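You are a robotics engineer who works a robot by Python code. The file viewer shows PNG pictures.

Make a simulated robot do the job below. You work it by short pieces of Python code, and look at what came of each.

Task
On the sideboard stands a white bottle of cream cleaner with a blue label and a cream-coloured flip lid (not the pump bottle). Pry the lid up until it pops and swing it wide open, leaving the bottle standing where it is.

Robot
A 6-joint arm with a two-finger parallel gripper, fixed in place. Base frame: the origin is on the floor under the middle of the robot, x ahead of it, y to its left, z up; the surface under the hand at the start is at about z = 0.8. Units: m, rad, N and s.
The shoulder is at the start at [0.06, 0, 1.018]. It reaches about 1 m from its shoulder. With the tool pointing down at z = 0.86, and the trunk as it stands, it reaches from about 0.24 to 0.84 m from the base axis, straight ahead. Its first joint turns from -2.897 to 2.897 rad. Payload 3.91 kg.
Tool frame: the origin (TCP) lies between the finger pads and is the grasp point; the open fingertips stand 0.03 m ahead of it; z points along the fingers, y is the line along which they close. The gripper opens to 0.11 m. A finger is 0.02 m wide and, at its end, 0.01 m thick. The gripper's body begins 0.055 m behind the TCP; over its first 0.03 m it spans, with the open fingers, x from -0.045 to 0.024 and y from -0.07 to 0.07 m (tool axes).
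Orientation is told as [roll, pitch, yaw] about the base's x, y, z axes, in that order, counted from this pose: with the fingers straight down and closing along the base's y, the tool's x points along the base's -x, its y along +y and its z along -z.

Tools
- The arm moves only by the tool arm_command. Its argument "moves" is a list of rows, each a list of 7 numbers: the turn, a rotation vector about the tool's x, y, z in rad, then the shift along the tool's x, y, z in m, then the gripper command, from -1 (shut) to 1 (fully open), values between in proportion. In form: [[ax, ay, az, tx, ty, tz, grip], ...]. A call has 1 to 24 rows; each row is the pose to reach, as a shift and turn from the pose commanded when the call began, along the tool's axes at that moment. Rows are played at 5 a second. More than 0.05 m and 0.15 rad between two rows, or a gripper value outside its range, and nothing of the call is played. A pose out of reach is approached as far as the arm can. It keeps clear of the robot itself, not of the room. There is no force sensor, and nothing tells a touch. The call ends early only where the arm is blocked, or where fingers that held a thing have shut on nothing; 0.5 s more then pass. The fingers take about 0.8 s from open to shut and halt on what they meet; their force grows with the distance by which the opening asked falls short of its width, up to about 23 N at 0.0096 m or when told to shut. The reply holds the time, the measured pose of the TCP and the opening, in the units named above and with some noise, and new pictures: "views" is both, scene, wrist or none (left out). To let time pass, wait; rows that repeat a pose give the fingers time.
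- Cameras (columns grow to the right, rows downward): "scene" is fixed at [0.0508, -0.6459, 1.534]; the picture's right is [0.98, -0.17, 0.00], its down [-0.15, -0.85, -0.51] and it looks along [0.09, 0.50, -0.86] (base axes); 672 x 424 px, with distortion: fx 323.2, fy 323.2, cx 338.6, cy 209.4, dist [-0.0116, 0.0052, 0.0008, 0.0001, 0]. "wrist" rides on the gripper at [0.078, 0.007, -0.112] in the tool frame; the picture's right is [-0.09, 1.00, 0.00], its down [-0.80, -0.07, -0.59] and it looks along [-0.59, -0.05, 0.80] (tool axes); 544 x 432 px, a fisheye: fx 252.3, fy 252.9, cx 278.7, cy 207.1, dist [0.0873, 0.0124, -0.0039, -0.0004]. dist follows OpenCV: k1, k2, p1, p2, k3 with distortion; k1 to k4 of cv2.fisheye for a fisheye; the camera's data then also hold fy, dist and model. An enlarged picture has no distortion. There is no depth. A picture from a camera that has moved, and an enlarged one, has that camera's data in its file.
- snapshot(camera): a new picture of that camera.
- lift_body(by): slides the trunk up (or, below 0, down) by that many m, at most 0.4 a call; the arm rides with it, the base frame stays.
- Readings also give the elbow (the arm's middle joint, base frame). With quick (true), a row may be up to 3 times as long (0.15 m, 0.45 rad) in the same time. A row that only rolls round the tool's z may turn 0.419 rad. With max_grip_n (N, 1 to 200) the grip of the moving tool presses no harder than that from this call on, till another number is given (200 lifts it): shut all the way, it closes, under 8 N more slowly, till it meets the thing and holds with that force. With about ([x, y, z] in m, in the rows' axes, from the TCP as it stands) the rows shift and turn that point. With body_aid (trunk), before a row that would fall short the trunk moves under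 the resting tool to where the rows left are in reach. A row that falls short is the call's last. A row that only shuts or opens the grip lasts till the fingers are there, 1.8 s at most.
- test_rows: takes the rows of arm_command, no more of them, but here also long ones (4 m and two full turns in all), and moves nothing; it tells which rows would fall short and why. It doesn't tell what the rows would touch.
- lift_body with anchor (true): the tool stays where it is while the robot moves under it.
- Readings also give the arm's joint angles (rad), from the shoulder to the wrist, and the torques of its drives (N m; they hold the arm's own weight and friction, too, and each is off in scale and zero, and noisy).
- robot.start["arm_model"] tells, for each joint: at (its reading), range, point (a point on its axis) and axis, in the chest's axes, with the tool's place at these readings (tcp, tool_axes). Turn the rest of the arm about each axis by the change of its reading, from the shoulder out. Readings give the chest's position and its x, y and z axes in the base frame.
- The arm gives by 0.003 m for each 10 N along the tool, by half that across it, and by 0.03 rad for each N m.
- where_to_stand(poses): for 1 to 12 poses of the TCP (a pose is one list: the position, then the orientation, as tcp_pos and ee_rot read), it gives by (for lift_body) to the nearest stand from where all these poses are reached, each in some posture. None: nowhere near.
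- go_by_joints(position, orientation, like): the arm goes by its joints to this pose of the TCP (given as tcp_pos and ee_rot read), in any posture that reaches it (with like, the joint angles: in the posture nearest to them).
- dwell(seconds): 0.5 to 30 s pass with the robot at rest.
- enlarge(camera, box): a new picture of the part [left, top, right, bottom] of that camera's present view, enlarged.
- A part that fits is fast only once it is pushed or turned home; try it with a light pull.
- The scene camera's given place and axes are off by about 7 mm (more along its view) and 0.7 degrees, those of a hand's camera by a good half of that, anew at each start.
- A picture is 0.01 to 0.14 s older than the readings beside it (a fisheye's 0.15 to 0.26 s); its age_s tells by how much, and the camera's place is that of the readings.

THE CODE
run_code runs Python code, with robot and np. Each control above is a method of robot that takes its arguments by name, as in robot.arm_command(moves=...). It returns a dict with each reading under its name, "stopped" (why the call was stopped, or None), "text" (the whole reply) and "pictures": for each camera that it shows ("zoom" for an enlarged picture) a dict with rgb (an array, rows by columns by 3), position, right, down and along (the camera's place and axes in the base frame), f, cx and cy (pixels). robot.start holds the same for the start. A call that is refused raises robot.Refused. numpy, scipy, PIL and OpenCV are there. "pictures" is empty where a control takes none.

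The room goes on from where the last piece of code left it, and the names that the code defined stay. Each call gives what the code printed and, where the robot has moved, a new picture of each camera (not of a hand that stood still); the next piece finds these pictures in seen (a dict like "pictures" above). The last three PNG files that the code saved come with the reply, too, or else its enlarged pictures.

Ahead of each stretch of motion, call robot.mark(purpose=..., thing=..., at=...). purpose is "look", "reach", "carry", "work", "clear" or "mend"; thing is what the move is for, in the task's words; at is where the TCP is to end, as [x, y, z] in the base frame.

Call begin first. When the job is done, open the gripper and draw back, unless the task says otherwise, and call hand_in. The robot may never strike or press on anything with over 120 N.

Request:
begin()

```text
The code runs in /workdir/runs/start0.
time: 0.0
tcp_pos: [0.2558, -0.3564, 1.2098]
ee_rot: [-0.001, 0.0, 0.0]
grip_width: 0.1099
joint angles: [0.908, 0.206, 0.0, 1.323, 0.0, 1.613, -0.906]
joint torques: [0.22, -10.97, 0.08, -8.87, -0.91, 0.1, -0.02]
elbow: [0.0855, -0.0301, 1.4485]
trunk travel left (down, up): [-0.433, 0.107]
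chest position: [-0.0005, -0.0024, 1.0163]
chest axes: [[1.0, -0.0002, 0.0], [0.0002, 1.0, 0.0009], [0.0, -0.0009, 1.0]]
at 0 s; pictures: scene, wrist
```

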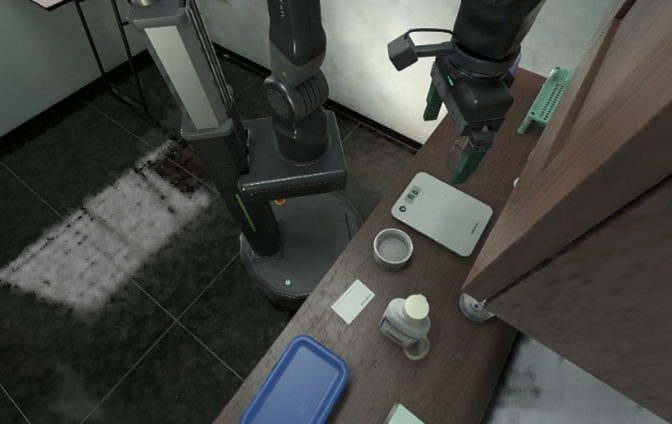

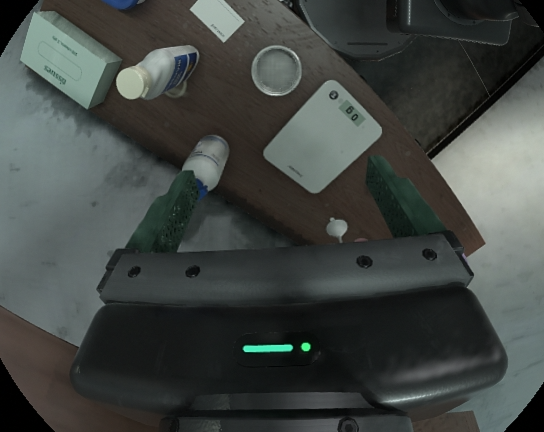

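```python
print(robot.start.keys())
for k,v in robot.start.items():
    if k!='pictures': print(k,v)
for c,p in robot.start['pictures'].items():
    print(c,{k:v for k,v in p.items() if k!='rgb'})
from PIL import Image
z1=robot.enlarge(camera='scene',box=[360,275,460,375])
z2=robot.enlarge(camera='wrist',box=[105,30,205,120])
Image.fromarray(z1['pictures']['zoom']['rgb']).save('z1.png')
Image.fromarray(z2['pictures']['zoom']['rgb']).save('z2.png')
for z in (z1,z2): print(z['text'],{k:v for k,v in z['pictures']['zoom'].items() if k!='rgb'})
```

```text
dict_keys(['stopped', 'text', 'time', 'tcp_pos', 'ee_rot', 'grip_width', 'joint angles', 'joint torques', 'elbow', 'trunk travel left (down, up)', 'chest position', 'chest axes', 'pictures', 'arm_model'])
stopped None
text time: 0.0
tcp_pos: [0.2558, -0.3564, 1.2098]
ee_rot: [-0.001, 0.0, 0.0]
grip_width: 0.1099
joint angles: [0.908, 0.206, 0.0, 1.323, 0.0, 1.613, -0.906]
joint torques: [0.22, -10.97, 0.08, -8.87, -0.91, 0.1, -0.02]
elbow: [0.0855, -0.0301, 1.4485]
trunk travel left (down, up): [-0.433, 0.107]
chest position: [-0.0005, -0.0024, 1.0163]
chest axes: [[1.0, -0.0002, 0.0], [0.0002, 1.0, 0.0009], [0.0, -0.0009, 1.0]]
time 0.0
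tcp_pos [0.2558, -0.3564, 1.2098]
ee_rot [-0.001, 0.0, 0.0]
grip_width 0.1099
joint angles [0.908, 0.206, 0.0, 1.323, 0.0, 1.613, -0.906]
joint torques [0.22, -10.97, 0.08, -8.87, -0.91, 0.1, -0.02]
elbow [0.0855, -0.0301, 1.4485]
trunk travel left (down, up) [-0.433, 0.107]
chest position [-0.0005, -0.0024, 1.0163]
chest axes [[1.0, -0.0002, 0.0], [0.0002, 1.0, 0.0009], [0.0, -0.0009, 1.0]]
arm_model {'at': [0.9067, 0.2056, 0.0, 1.32383, -0.00017, 1.61216, -0.90652], 'range': [[-2.86234, 2.86234], [-1.46608, 2.05949], [0.0, 0.0], [0.03491, 2.6529], [-2.86234, 2.86234], [-2.00713, 2.00713], [-3.00197, 3.00197]], 'point': [[0.06, 0.0007, -0.1799], [0.06, 0.0009, 0.0001], [0.0762, -0.0197, 0.1264], [0.0839, -0.0293, 0.4313], [0.1561, -0.1216, 0.3862], [0.2556, -0.3543, 0.3965], [0.2556, -0.3544, 0.3265]], 'axis': [[0.0, -0.0009, -1.0], [0.7875, 0.6163, -0.0005], [0.0, 0.0, 0.0], [0.7875, 0.6163, -0.0005], [0.6158, -0.7868, 0.0421], [0.7875, 0.6163, -0.0006], [0.0, -0.0009, -1.0]], 'slides': [False, False, False, False, False, False, False], 'tcp': [0.2556, -0.3545, 0.1915], 'tool_axes': [[-1.0, 0.0003, 0.0], [0.0003, 1.0, -0.0009], [0.0, -0.0009, -1.0]]}
scene {'position': array([ 0.0508, -0.6459,  1.534 ]), 'right': array([ 0.9848, -0.1738,  0.    ]), 'down': array([-0.1493, -0.8457, -0.5123]), 'along': array([ 0.089 ,  0.5045, -0.8588]), 'f': 323.2, 'cx': 338.6, 'cy': 209.4, 'fy': 323.2, 'dist': array([-0.0116,  0.0052,  0.0008,  0.0001,  0.    ]), 'model': 'radial', 'age_s': 0.032}
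wrist {'position': array([ 0.1778, -0.35  ,  1.3208]), 'right': array([0.0887, 0.9961, 0.0012]), 'down': array([ 0.8014, -0.0721,  0.5937]), 'along': array([ 0.5915, -0.0516, -0.8047]), 'f': 252.3, 'cx': 278.7, 'cy': 207.1, 'fy': 252.9, 'dist': array([ 0.0873,  0.0124, -0.0039, -0.0004]), 'model': 'fisheye', 'age_s': 0.206}
4.21 times; it has an f, cx and cy of its own {'position': array([ 0.0508, -0.6459,  1.534 ]), 'right': array([ 0.9848, -0.1738,  0.    ]), 'down': array([-0.1493, -0.8457, -0.5123]), 'along': array([ 0.089 ,  0.5045, -0.8588]), 'f': 1359.9, 'cx': 34.7, 'cy': -276.3, 'age_s': 0.032}
3.62 times; it has an f, cx and cy of its own {'position': array([ 0.1778, -0.35  ,  1.3208]), 'right': array([0.0887, 0.9961, 0.0012]), 'down': array([ 0.8014, -0.0721,  0.5937]), 'along': array([ 0.5915, -0.0516, -0.8047]), 'f': 914.4, 'cx': 825.0, 'cy': 857.3, 'age_s': 0.206}
at 0 s; pictures: z1.png, z2.png
```

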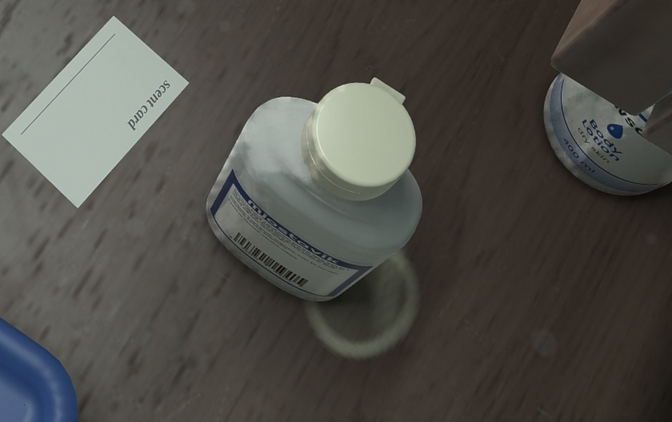

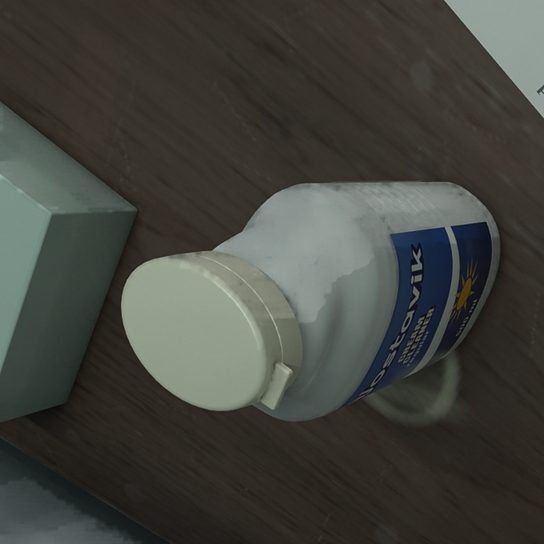

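```python
z3=robot.enlarge(camera='scene',box=[392,284,442,330])
z4=robot.enlarge(camera='wrist',box=[108,58,156,106])
Image.fromarray(z3['pictures']['zoom']['rgb']).resize((1344,848),Image.LANCZOS).save('z3.png')
Image.fromarray(z4['pictures']['zoom']['rgb']).resize((1088,1088),Image.LANCZOS).save('z4.png')
for z in (z3,z4): print(z['text'],z['pictures']['zoom']['rgb'].shape,{k:v for k,v in z['pictures']['zoom'].items() if k!='rgb'})
Image.fromarray(robot.start['pictures']['scene']['rgb']).resize((1344,848),Image.LANCZOS).save('s.png')
```

```text
9.15 times; it has an f, cx and cy of its own (422, 672, 3) {'position': array([ 0.0508, -0.6459,  1.534 ]), 'right': array([ 0.9848, -0.1738,  0.    ]), 'down': array([-0.1493, -0.8457, -0.5123]), 'along': array([ 0.089 ,  0.5045, -0.8588]), 'f': 2958.2, 'cx': -382.7, 'cy': -683.2, 'age_s': 0.032}
7.08 times; it has an f, cx and cy of its own (544, 544, 3) {'position': array([ 0.1778, -0.35  ,  1.3208]), 'right': array([0.0887, 0.9961, 0.0012]), 'down': array([ 0.8014, -0.0721,  0.5937]), 'along': array([ 0.5915, -0.0516, -0.8047]), 'f': 1785.1, 'cx': 1505.0, 'cy': 1322.9, 'age_s': 0.206}
at 0 s; pictures: z3.png, z4.png, s.png
```

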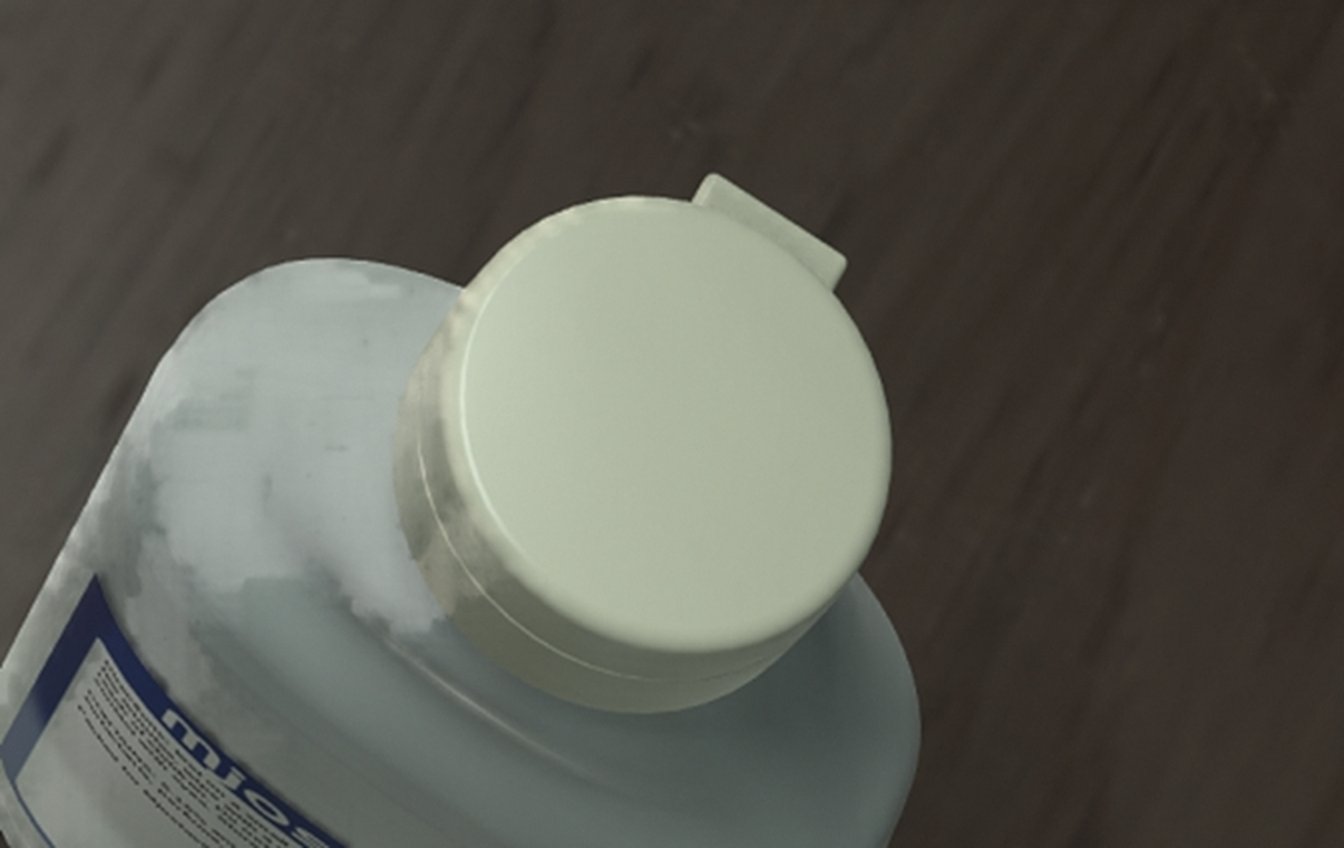

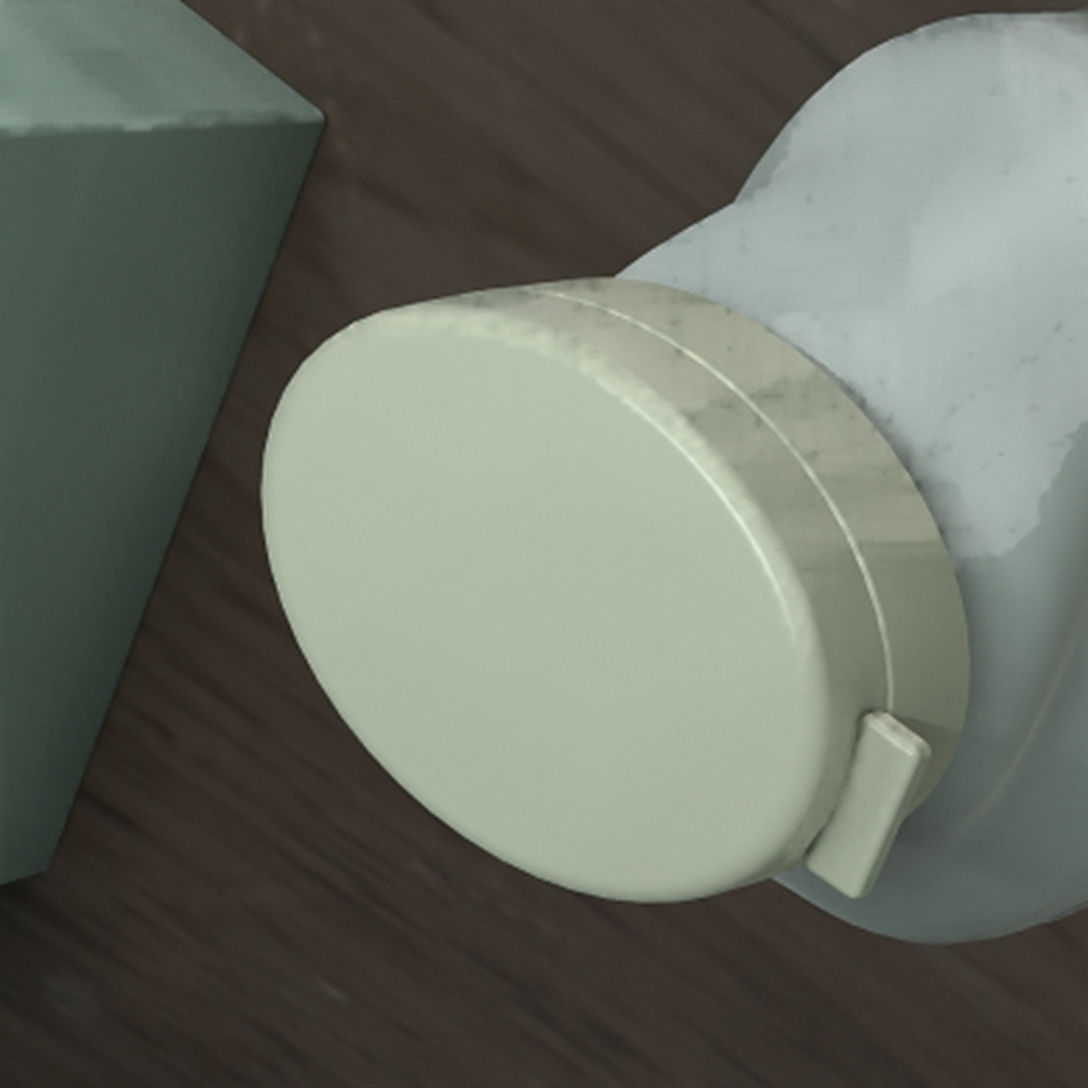

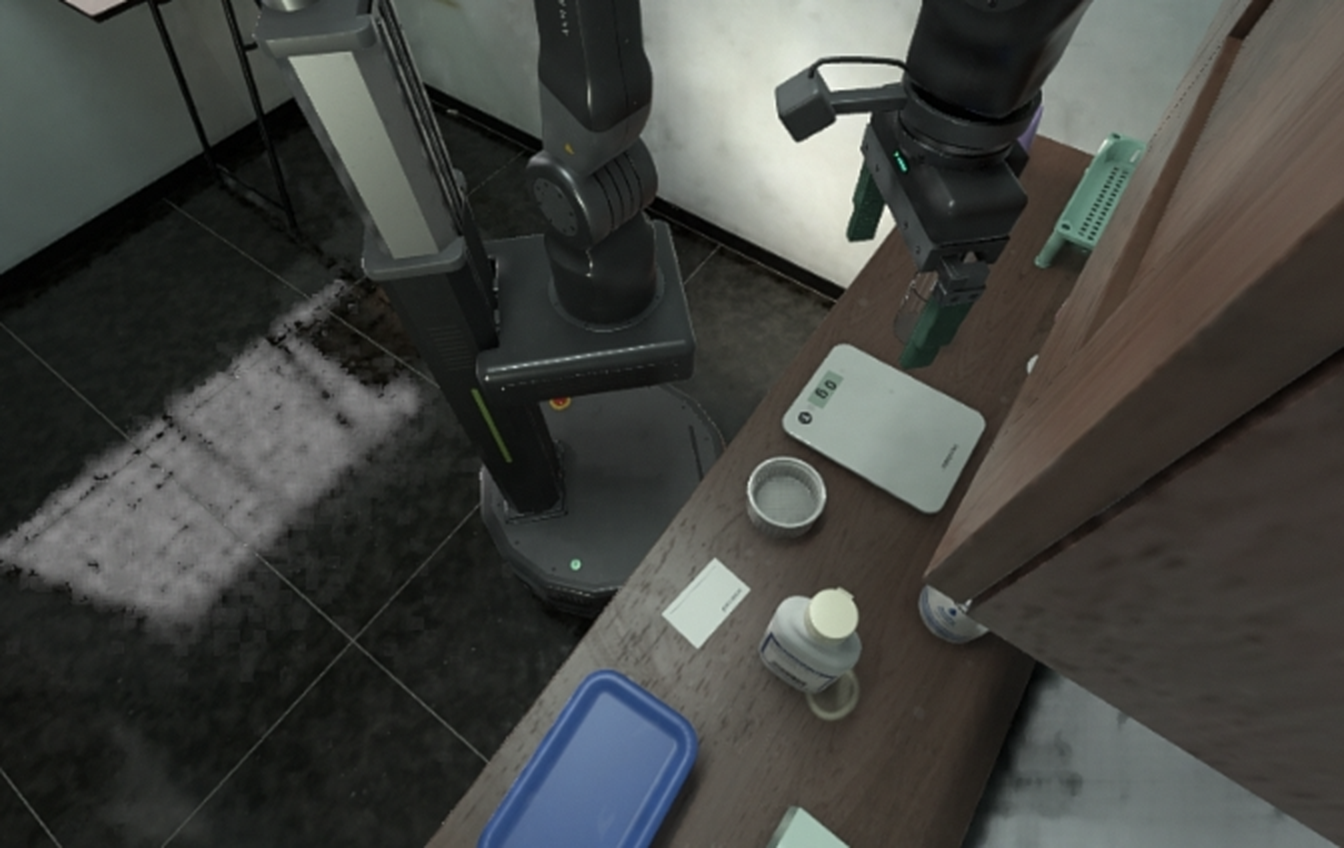

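```python
import cv2
from scipy.spatial.transform import Rotation as Rot
def ray(p,u,v):
    if 'model' in p:
        K=np.array([[p['f'],0,p['cx']],[0,p['fy'],p['cy']],[0,0,1]])
        pt=np.array([[[u,v]]],float)
        if p['model']=='fisheye': x,y=cv2.fisheye.undistortPoints(pt,K,np.array(p['dist']))[0,0]
        else: x,y=cv2.undistortPoints(pt,K,np.array(p['dist']))[0,0]
    else:
        x=(u-p['cx'])/p['f'];y=(v-p['cy'])/p['f']
    d=x*p['right']+y*p['down']+p['along']
    return np.array(p['position']),d/np.linalg.norm(d)
def proj(p,X):
    X=np.atleast_2d(X)-p['position']
    c=np.stack([X@p['right'],X@p['down'],X@p['along']],1)
    if 'model' in p:
        K=np.array([[p['f'],0,p['cx']],[0,p['fy'],p['cy']],[0,0,1]])
        if p['model']=='fisheye': return cv2.fisheye.projectPoints(c[None],np.zeros(3),np.zeros(3),K,np.array(p['dist']))[0][0]
        return cv2.projectPoints(c,np.zeros(3),np.zeros(3),K,np.array(p['dist']))[0][:,0]
    return np.stack([p['f']*c[:,0]/c[:,2]+p['cx'],p['f']*c[:,1]/c[:,2]+p['cy']],1)
def tri(*rs):
    A=np.zeros((3,3));b=np.zeros(3)
    for o,d in rs:
        M=np.eye(3)-np.outer(d,d);A+=M;b+=M@o
    X=np.linalg.solve(A,b)
    return X,[float(np.linalg.norm(np.cross(X-o,d))) for o,d in rs]
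def onz(r,z):
    o,d=r;return o+d*(z-o[2])/d[2]
P3=z3['pictures']['zoom'];P4=z4['pictures']['zoom'];P1=z1['pictures']['zoom'];P2=z2['pictures']['zoom']
S0=robot.start['pictures']['scene'];W0=robot.start['pictures']['wrist']
np.set_printoptions(precision=4,suppress=True)
for n,a,b in [('centre',(670,422),(545,605)),('tabA',(712,175),(925,752)),('tabB',(846,262),(860,895))]:
    print(n,tri(ray(P3,a[0]/2,a[1]*422/848),ray(P4,b[0]/2,b[1]/2)))
# card corners
for a,b in [((358.5,279),(244,22)),((375,295),(223,41.5)),((349,323),(190,9))]:
    print('card',tri(ray(S0,*a),ray(W0,*b)))
```

```text
centre (array([ 0.1971, -0.5391,  1.0106]), [0.00024462675253851773, 0.0002446267525385817])
tabA (array([ 0.2094, -0.5176,  1.0048]), [0.0007254932940434954, 0.0007254932940435268])
tabB (array([ 0.2189, -0.5272,  1.005 ]), [0.000739641837290656, 0.0007396418372907354])
card (array([ 0.1386, -0.4097,  0.8012]), [0.001196784239943938, 0.0011967842399439137])
card (array([ 0.1682, -0.4534,  0.8014]), [0.0008586378045548896, 0.000858637804554844])
card (array([ 0.0982, -0.5043,  0.805 ]), [0.0004927666891369087, 0.0004927666891369729])
at 0 s; pictures: none, as the robot has not moved
```

```python
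z5=robot.enlarge(camera='wrist',box=[130,120,270,260])
z6=robot.enlarge(camera='scene',box=[400,70,540,195])
z7=robot.enlarge(camera='wrist',box=[310,130,470,270])
for n,z in (('z5',z5),('z6',z6),('z7',z7)):
    im=Image.fromarray(z['pictures']['zoom']['rgb']);im=im.resize((im.width*2,im.height*2),Image.LANCZOS)
    a=(255*(np.asarray(im)/255.)**0.7).astype(np.uint8)
    Image.fromarray(a).save(n+'.png')
```

```text
at 0 s; pictures: z5.png, z6.png, z7.png
```

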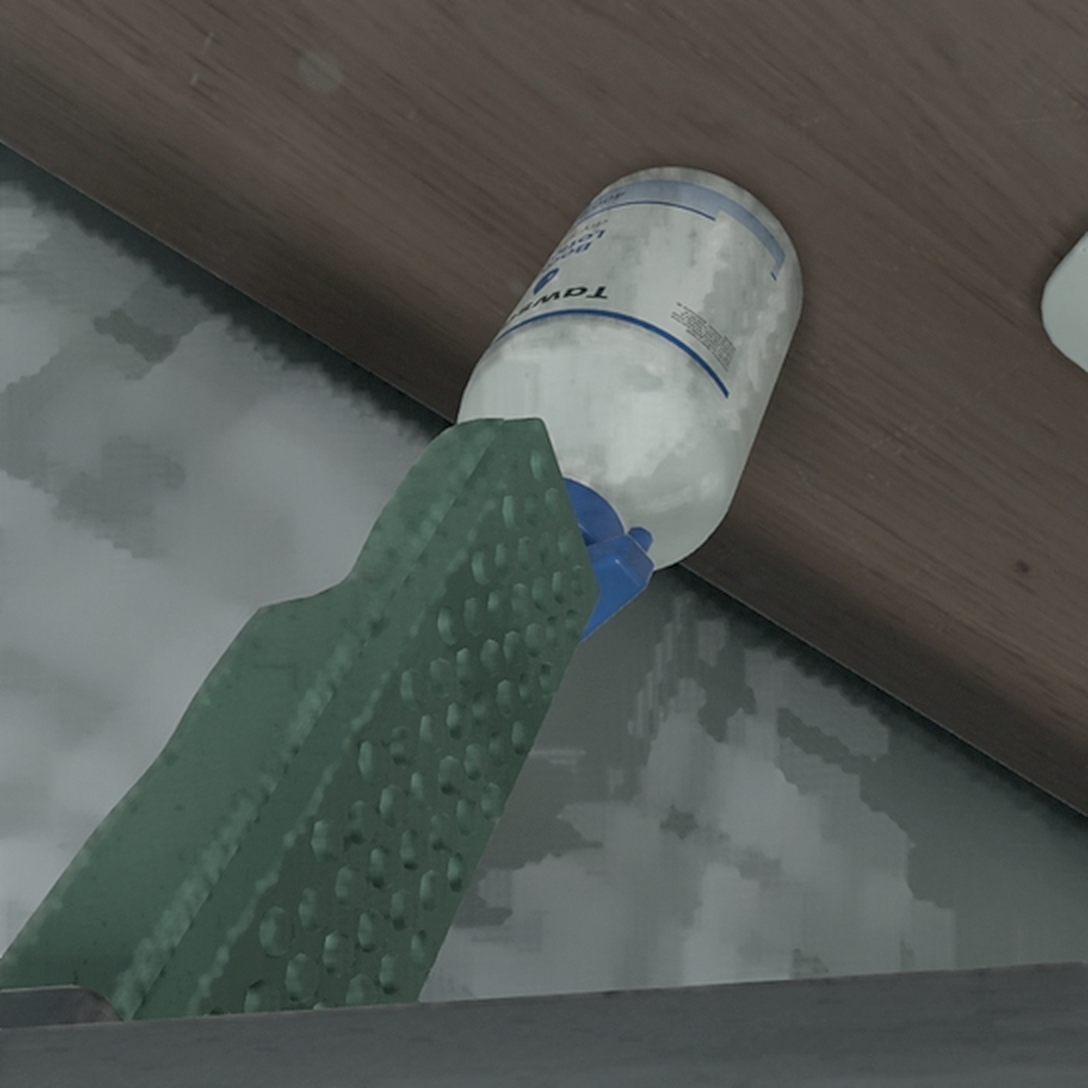

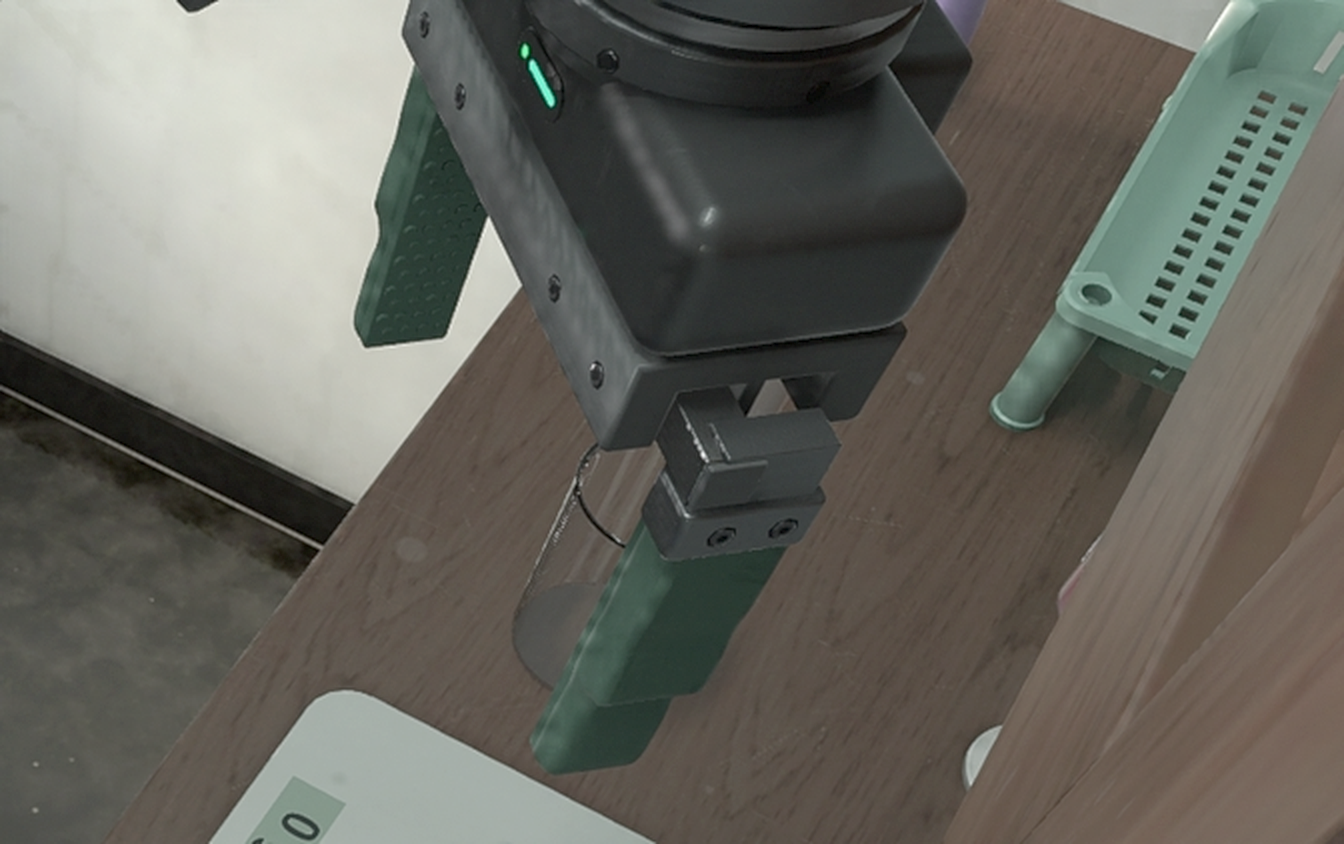

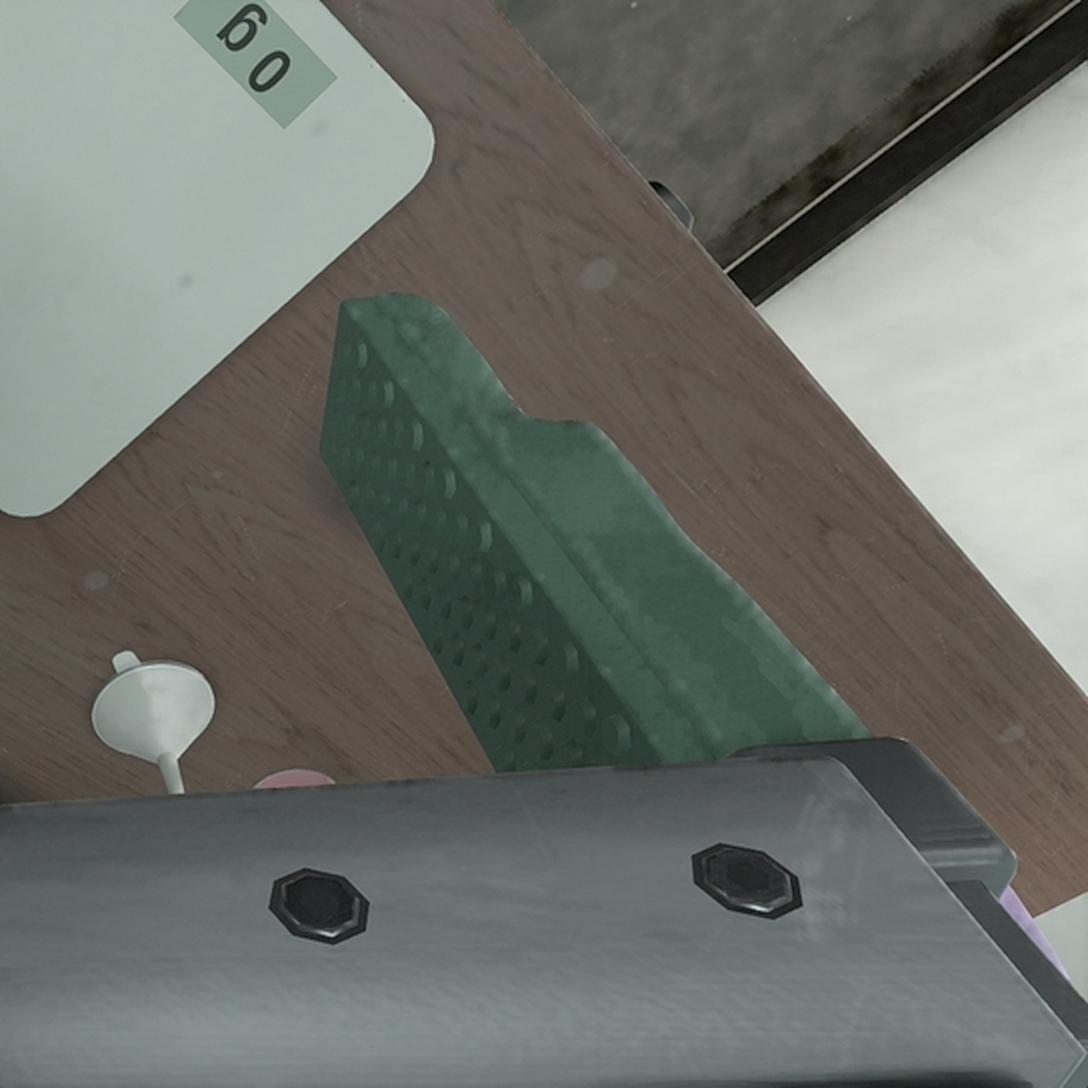

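```python
P5,P6,P7=[z['pictures']['zoom'] for z in (z5,z6,z7)]
print('front edge',[onz(ray(S0,*q),0.8) for q in [(214,423),(300,312),(415,153)]])
print('front edge w',[onz(ray(W0,*q),0.8) for q in [(283,2),(428,155),(484,243)]])
print('wall',[onz(ray(P5,q[0]/2,q[1]/2),0.8) for q in [(0,143),(1087,818)]], [onz(ray(S0,*q),0.8) for q in [(518,333),(483,423)]])
a=onz(ray(S0,214,423),0.8);b=onz(ray(S0,415,153),0.8);e=(b-a)/np.linalg.norm(b-a);print('edge dir',e,np.degrees(np.arctan2(e[1],e[0])))
nv=np.array([e[1],-e[0],0])
C=np.array([0.1971,-0.5391,1.0106])
# cabinet edge: 2D in (v,z)
def r2(r): o,d=r; return np.array([(o-C)@nv,o[2]]),np.array([d@nv,d[2]])
for q in [(463,290),(500,215),(530,152)]: print('s',r2(ray(S0,*q)), r2(ray(S0,*q))[1][0]/r2(ray(S0,*q))[1][1])
for q in [(2,310),(75,348),(470,411)]: print('w',r2(ray(W0,*q)), r2(ray(W0,*q))[1][1]/r2(ray(W0,*q))[1][0])
o1,d1=r2(ray(S0,463,290));o2,d2=r2(ray(W0,75,348));t=np.linalg.solve(np.c_[d1,-d2],o2-o1);print('cab edge v,z',o1+t[0]*d1, ray(S0,463,290)[0]+t[0]*ray(S0,463,290)[1])
print('tcp v',(np.array(robot.start['tcp_pos'])-C)@nv,(np.array(robot.start['tcp_pos'])-C)@e)
# pump bottle
for q in [(670,166),(803,290),(600,195)]:
    X=onz(ray(P5,q[0]/2,q[1]/2),0.805);print('pump',X,(X-C)@e,(X-C)@nv)
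for q in [(544,110),(625,195)]:
    X=onz(ray(P1,*q),0.805);print('pump s',X,(X-C)@e,(X-C)@nv)
for z in (0.95,0.98,1.0):
    X=onz(ray(P5,640/2,545/2),z);print('nozzle',X,(X-C)@e,(X-C)@nv)
# fingertips
def Rtool(rpy): return Rot.from_euler('xyz',rpy).as_matrix()@np.diag([-1,1,-1.])
R0=Rtool(robot.start['ee_rot']);T0=np.array(robot.start['tcp_pos'])
for P,q,y in [(P7,(342,300),.055),(P7,(320,452),.055),(P5,(541,419),-.055),(P5,(598,592),-.055)]:
    o,d=ray(P,q[0]/2,q[1]/2);o=R0.T@(o-T0);d=R0.T@d;print('tip',o+d*(y-o[1])/d[1])
for a,b in [((342,300),(365,347)),((320,452),(445,338))]:
    X,er=tri(ray(P7,a[0]/2,a[1]/2),ray(P6,b[0]/2,b[1]/2));print(R0.T@(X-T0),er)
```

```text
front edge [array([-0.1888, -0.6392,  0.8   ]), array([-0.0039, -0.4615,  0.8   ]), array([ 0.383 , -0.0627,  0.8   ])]
front edge w [array([ 0.1091, -0.3355,  0.8   ]), array([ 0.4367, -0.0078,  0.8   ]), array([0.7821, 0.3246, 0.8   ])]
wall [array([ 0.3267, -0.7139,  0.8   ]), array([ 0.6269, -0.4133,  0.8   ])] [array([ 0.4544, -0.5878,  0.8   ]), array([ 0.3152, -0.7281,  0.8   ])]
edge dir [0.7043 0.7099 0.    ] 45.230126129040634
s (array([-0.0286,  1.534 ]), array([ 0.1335, -0.8967])) -0.14884160924906234
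s (array([-0.0286,  1.534 ]), array([ 0.114 , -0.7757])) -0.1470117281838658
s (array([-0.0286,  1.534 ]), array([ 0.0925, -0.6519])) -0.14182658286232835
w (array([-0.1469,  1.3208]), array([ 0.9334, -0.2168])) -0.23229352032993358
w (array([-0.1469,  1.3208]), array([ 0.9728, -0.2287])) -0.23510507125652305
w (array([-0.1469,  1.3208]), array([ 0.255 , -0.0622])) -0.2437753666156136
cab edge v,z [0.0085 1.2843] [ 0.16   -0.5886  1.2843]
tcp v -0.08699494375104463 0.17104636728604497
pump [ 0.3503 -0.5106  0.805 ] 0.12812122071995324 0.08863807764351411
pump [ 0.3935 -0.4785  0.805 ] 0.18135606130429685 0.09679757082343858
pump [ 0.3573 -0.5343  0.805 ] 0.11619317219610585 0.11034073650484895
pump s [ 0.3523 -0.5013  0.805 ] 0.13613874368547443 0.08360077216650519
pump s [ 0.3777 -0.5503  0.805 ] 0.11927420753325635 0.1360809042089735
nozzle [ 0.3969 -0.4976  0.95  ] 0.17015696527963278 0.11257132800892812
nozzle [ 0.3791 -0.4856  0.98  ] 0.16615216476971803 0.09158031256921437
nozzle [ 0.3673 -0.4777  1.    ] 0.1634822977631081 0.07758630227607181
tip [0.0114 0.055  0.0245]
tip [-0.0072  0.055   0.0247]
tip [ 0.0089 -0.055   0.0297]
tip [-0.0099 -0.055   0.0296]
[0.005  0.0604 0.0396] [0.0009272662065164043, 0.000927266206516533]
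[-0.0145  0.0598  0.039 ] [0.0013988709797540754, 0.0013988709797540342]
at 0 s; pictures: none, as the robot has not moved
```

```python
from scipy.optimize import least_squares
from PIL import ImageDraw
th=np.linspace(0,2*np.pi,721)
def circ(c,r,z): return np.c_[c[0]+r*np.cos(th),c[1]+r*np.sin(th),np.full_like(th,z)]
def dist(P,pts,X,s=2):
    uv=proj(P,X)*s
    return [np.min(np.linalg.norm(uv-np.array(q),axis=1)) for q in pts]
topS=[(640,196),(560,215),(870,345),(891,450),(880,525),(500,255)]
topW=[(262,480),(290,375),(300,640),(400,770),(520,865),(650,902)]
seamS=[(420,460),(450,555),(520,635),(600,674),(690,678)]
seamW=[(560,294),(680,350),(780,440),(850,545),(890,670)]
botS=[(393,470),(425,590),(520,680),(640,713),(720,697)]
botW=[(700,295),(800,350),(900,455),(955,570),(968,680)]
def res(x):
    c=x[:2];r=x[2]
    return np.r_[dist(P3,topS,circ(c,r,x[3])),dist(P4,topW,circ(c,r,x[3])),dist(P3,seamS,circ(c,r,x[4])),dist(P4,seamW,circ(c,r,x[4])),dist(P3,botS,circ(c,r,x[5])),dist(P4,botW,circ(c,r,x[5]))]
s=least_squares(res,[.197,-.539,.02,1.01,1.0,.99],x_scale=1e-3,diff_step=1e-5);print(s.x,np.abs(s.fun).max())
cc=s.x[:2]
def uvz(X): return np.array([(X[:2]-cc)@e[:2],(X[:2]-cc)@nv[:2],X[2]])
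def XX(u,v,z): return np.array([cc[0],cc[1],0])+u*e+v*nv+np.array([0,0,z])
for a,b in [((712,175),(922,752)),((846,262),(856,893))]:
    print(uvz(tri(ray(P3,a[0]/2,a[1]*422/848),ray(P4,b[0]/2,b[1]/2))[0]))
def sup(a,b,z,n=3):
    return np.array([XX(a*np.sign(np.cos(t))*abs(np.cos(t))**(2/n),b*np.sign(np.sin(t))*abs(np.sin(t))**(2/n),z) for t in th])
for n,P in (('o1',P1),('o2',P2)):
    im=Image.fromarray(P['rgb']);im=im.resize((im.width*2,im.height*2),Image.LANCZOS);d=ImageDraw.Draw(im)
    for X,col in [(circ(cc,s.x[2],s.x[3]),'red'),(circ(cc,s.x[2],s.x[5]),'red'),(sup(.026,.045,.803),'yellow'),(sup(.026,.045,.93),'cyan')]:
        d.line([tuple(q) for q in proj(P,X)*2],fill=col)
    im.save(n+'.png')
```

```text
[ 0.1972 -0.5393  0.0198  1.01    1.0004  0.9863] 13.44292007990308
[ 0.0239 -0.0066  1.0051]
[0.0236 0.0068 1.0053]
at 0 s; pictures: o1.png, o2.png
```

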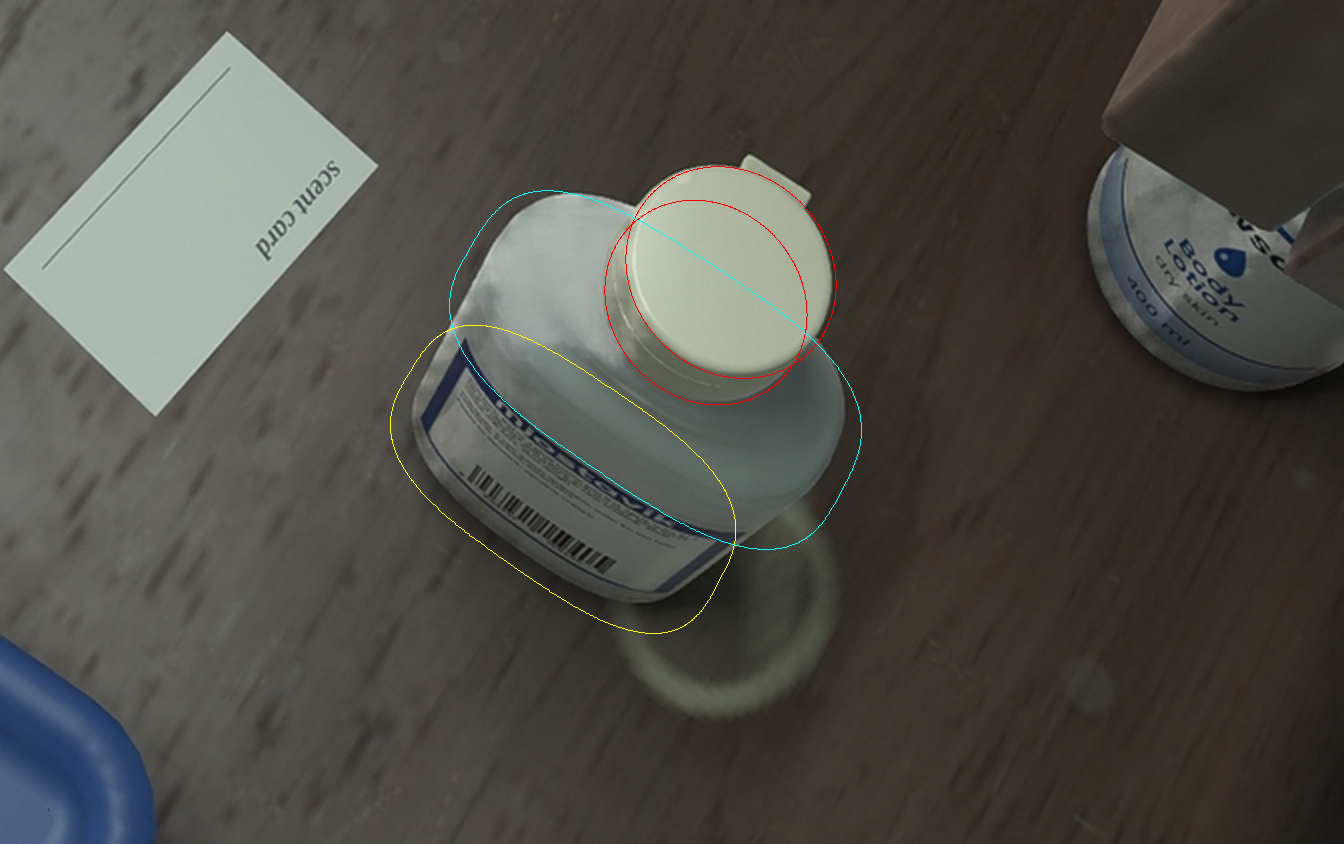

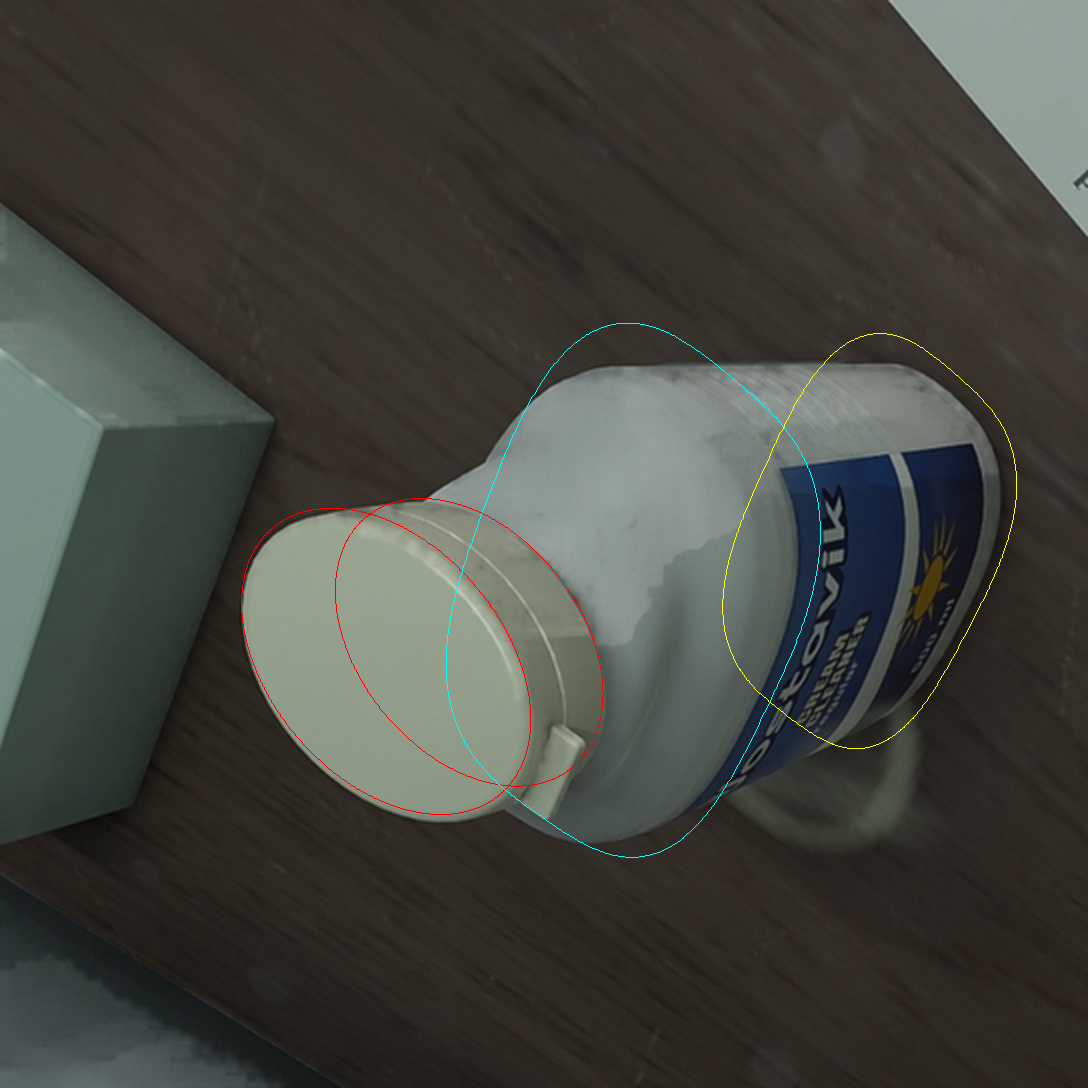

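```python
from scipy.spatial.transform import Slerp
Z=np.array([0,0,1.])
def Rwork(tilt,yaw=0):
    t=np.radians(tilt);y=np.radians(yaw)
    h=-e*np.cos(y)+nv*np.sin(y)
    z=h*np.cos(t)-Z*np.sin(t);x=h*np.sin(t)+Z*np.cos(t)
    return np.c_[x,np.cross(z,x),z]
cmdT=T0.copy();cmdR=Rtool([-0.0009,0,0])
def rows(poses,grips):
    return [list(map(float,np.r_[Rot.from_matrix(cmdR.T@R).as_rotvec(),cmdR.T@(T-cmdT),g])) for (T,R),g in zip(poses,grips)]
EDGE=np.array([0.01,0,0.03])   # top edge of the fingertips in the tool frame
RW=Rwork(12,4)
T1=XX(0.047,0,0.996)-RW@EDGE
print('goal',T1,uvz(T1))
sl=Slerp([0,1],Rot.from_matrix([cmdR,RW]))
a0=uvz(cmdT);a1=uvz(T1)
N=18;poses=[]
for i in range(1,N+1):
    t=i/N;q=t*t*(3-2*t)
    u=a0[0]+(a1[0]-a0[0])*q**1.6; v=a0[1]+(a1[1]-a0[1])*(q**3*(4-3*q)); z=a0[2]+(a1[2]-a0[2])*(1-(1-q)**1.4)
    poses.append((XX(u,v,z),sl(q).as_matrix()))
gr=[max(-1,1-2*i/10) for i in range(1,N+1)]
for T,R in poses:
    corners=np.array([uvz(T+R@np.array([x,y,z])) for x in(-.045,.03) for y in(-.072,.072) for z in(-.055,-.09,-.13)])
    dd=np.hypot(np.maximum(np.hypot(corners[:,0]-.155,corners[:,1]-.115)-.036,0),np.maximum(corners[:,2]-1.0,0)).min()
    print(uvz(T),'wrist',uvz(T-R[:,2]*.205),'pump clr',round(dd,3))
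print(robot.test_rows(moves=rows(poses,gr))['text'])
```

```text
goal [ 0.2509 -0.4821  0.9925] [ 0.0783 -0.0022  0.9925]
[ 0.171  -0.0872  1.2071] wrist [ 0.1735 -0.0864  1.4121] pump clr 0.275
[ 0.1706 -0.0872  1.1994] wrist [ 0.18   -0.084   1.4042] pump clr 0.267
[ 0.1696 -0.0871  1.1876] wrist [ 0.1898 -0.0803  1.3915] pump clr 0.254
[ 0.1677 -0.0866  1.1724] wrist [ 0.202  -0.0756  1.3742] pump clr 0.238
[ 0.1646 -0.0853  1.1547] wrist [ 0.2159 -0.07    1.3526] pump clr 0.217
[ 0.1604 -0.0824  1.1352] wrist [ 0.2305 -0.0635  1.3269] pump clr 0.195
[ 0.1549 -0.0776  1.1149] wrist [ 0.245  -0.0559  1.2978] pump clr 0.169
[ 0.1482 -0.0703  1.0946] wrist [ 0.2584 -0.0474  1.2659] pump clr 0.142
[ 0.1405 -0.0606  1.0748] wrist [ 0.2699 -0.0382  1.2322] pump clr 0.114
[ 0.132  -0.0493  1.0563] wrist [ 0.2789 -0.029   1.1978] pump clr 0.086
[ 0.1229 -0.0372  1.0397] wrist [ 0.285  -0.0206  1.1641] pump clr 0.059
[ 0.1137 -0.0258  1.0253] wrist [ 0.2882 -0.0141  1.1322] pump clr 0.036
[ 0.1047 -0.0161  1.0135] wrist [ 0.2888 -0.0101  1.1035] pump clr 0.019
[ 0.0963 -0.009   1.0044] wrist [ 0.2873 -0.0089  1.079 ] pump clr 0.013
[ 0.0891 -0.0047  0.9981] wrist [ 0.2846 -0.0101  1.0596] pump clr 0.012
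[ 0.0834 -0.0028  0.9944] wrist [ 0.2816 -0.0126  1.0457] pump clr 0.012
[ 0.0797 -0.0022  0.9927] wrist [ 0.2793 -0.0151  1.0376] pump clr 0.014
[ 0.0783 -0.0022  0.9925] wrist [ 0.2784 -0.0162  1.0351] pump clr 0.015
every row is in reach
at 0 s; pictures: scene, wrist
```

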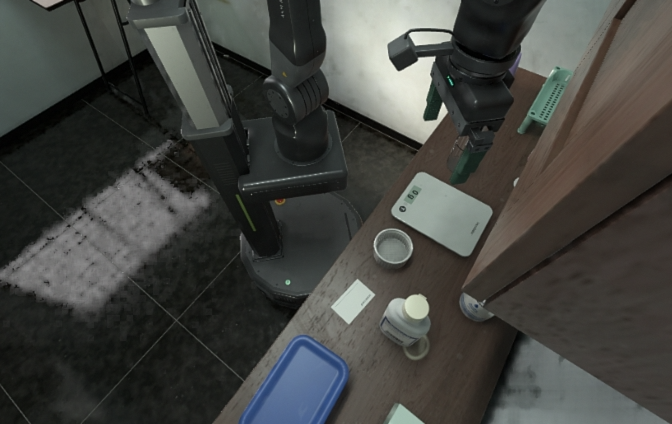

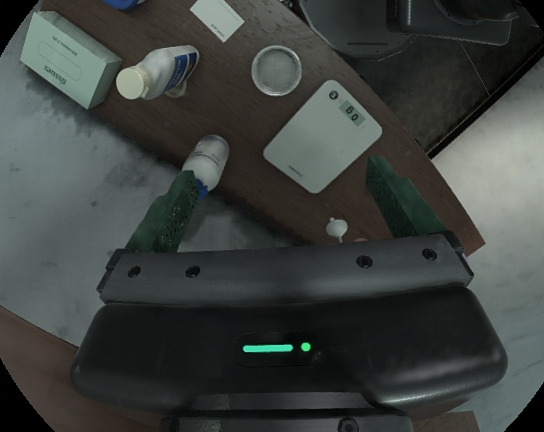

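```python
for q in [(72,375),(507,370),(98,290),(474,275)]:
    o,d=ray(W0,*q);o=R0.T@(o-T0);d=R0.T@d;print('housing',o+d*(0.022-o[0])/d[0])
RW=Rwork(12,7)
T1=XX(0.047,-0.003,0.996)-RW@EDGE
sl=Slerp([0,1],Rot.from_matrix([cmdR,RW]))
a0=uvz(cmdT);a1=uvz(T1)
N=18;poses=[]
for i in range(1,N+1):
    t=i/N;q=t*t*(3-2*t)
    u=a0[0]+(a1[0]-a0[0])*q**1.4; v=a0[1]+(a1[1]-a0[1])*q**2; z=a0[2]+(a1[2]-a0[2])*(1-(1-q)**1.2)
    poses.append((XX(u,v,z),sl(q).as_matrix()))
wide=max(abs((lambda o,d:o+d*(0.022-o[0])/d[0])(R0.T@(ray(W0,*q)[0]-T0),R0.T@ray(W0,*q)[1])[1]) for q in [(72,375),(507,370)])
tt=robot.test_rows(moves=rows(poses,gr))['text'];print(tt,wide)
def go(poses,grips,**k):
    global cmdT,cmdR
    if np.isscalar(grips): grips=[grips]*len(poses)
    r=robot.arm_command(moves=rows(poses,grips),**k)
    cmdT,cmdR=poses[-1]
    print(r['text']);print('stopped',r['stopped'],'cmd',cmdT,'err',np.array(r['tcp_pos'])-cmdT,Rot.from_matrix(cmdR.T@Rtool(r['ee_rot'])).as_rotvec())
    return r
if 'every row' in tt and wide<0.08:
    robot.mark(purpose='reach',thing='flip lid of the cream cleaner bottle',at=list(map(float,T1)))
    r1=go(poses,gr)
```

```text
housing [ 0.022  -0.0505 -0.0989]
housing [ 0.022   0.0518 -0.1013]
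housing [ 0.022  -0.0561 -0.0719]
housing [ 0.022   0.0573 -0.0742]
every row is in reach 0.05182731618033771
time: 4.8
tcp_pos: [0.2474, -0.477, 0.9916]
ee_rot: [0.005, 1.361, 0.918]
grip_width: 0.0
joint angles: [0.805, 0.801, 0.0, 1.892, -1.609, 1.321, -0.459]
joint torques: [0.61, -18.23, -0.05, -3.38, -0.42, 0.98, -0.06]
elbow: [0.2511, -0.1969, 1.3511]
joints allow a turn about the tool's z of: [3.316, -2.443]
trunk travel left (down, up): [-0.433, 0.107]
chest position: [0.0007, -0.0018, 1.017]
chest axes: [[1.0, 0.0, -0.0006], [0.0, 1.0, 0.0013], [0.0006, -0.0013, 1.0]]
stopped None cmd [ 0.2475 -0.4789  0.9925] err [-0.0001  0.0019 -0.0009] [ 0.0013 -0.0004 -0.0013]
at 5 s; pictures: scene, wrist
```

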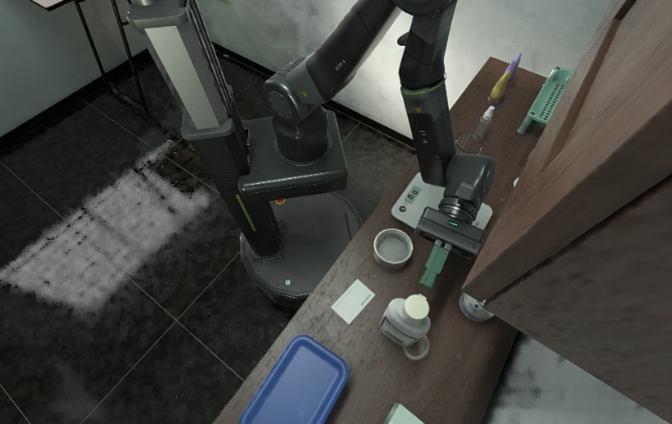

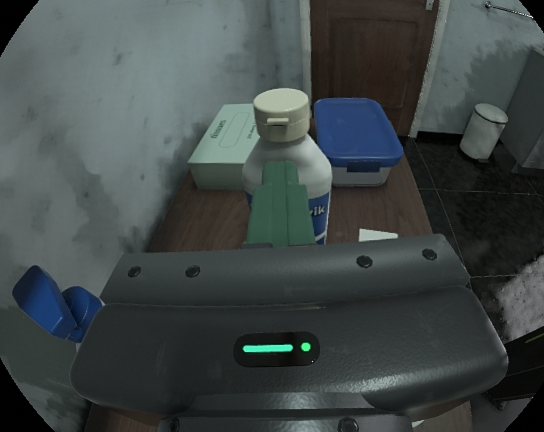

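```python
def zoom(cam,box,n,g=0.85):
    p=robot.enlarge(camera=cam,box=box)['pictures']['zoom']
    im=Image.fromarray(p['rgb']);im=im.resize((im.width*2,im.height*2),Image.LANCZOS)
    Image.fromarray((255*(np.asarray(im)/255.)**g).astype(np.uint8)).save(n+'.png');return p
A1=zoom('wrist',[230,82,334,186],'a1')
A2=zoom('scene',[390,262,460,326],'a2')
A3=zoom('scene',[380,150,540,330],'a3')
print(A1['position'],A1['along'])
```

```text
[ 0.2969 -0.4009  1.0905] [-0.3654 -0.5572 -0.7457]
at 5 s; pictures: a1.png, a2.png, a3.png
```

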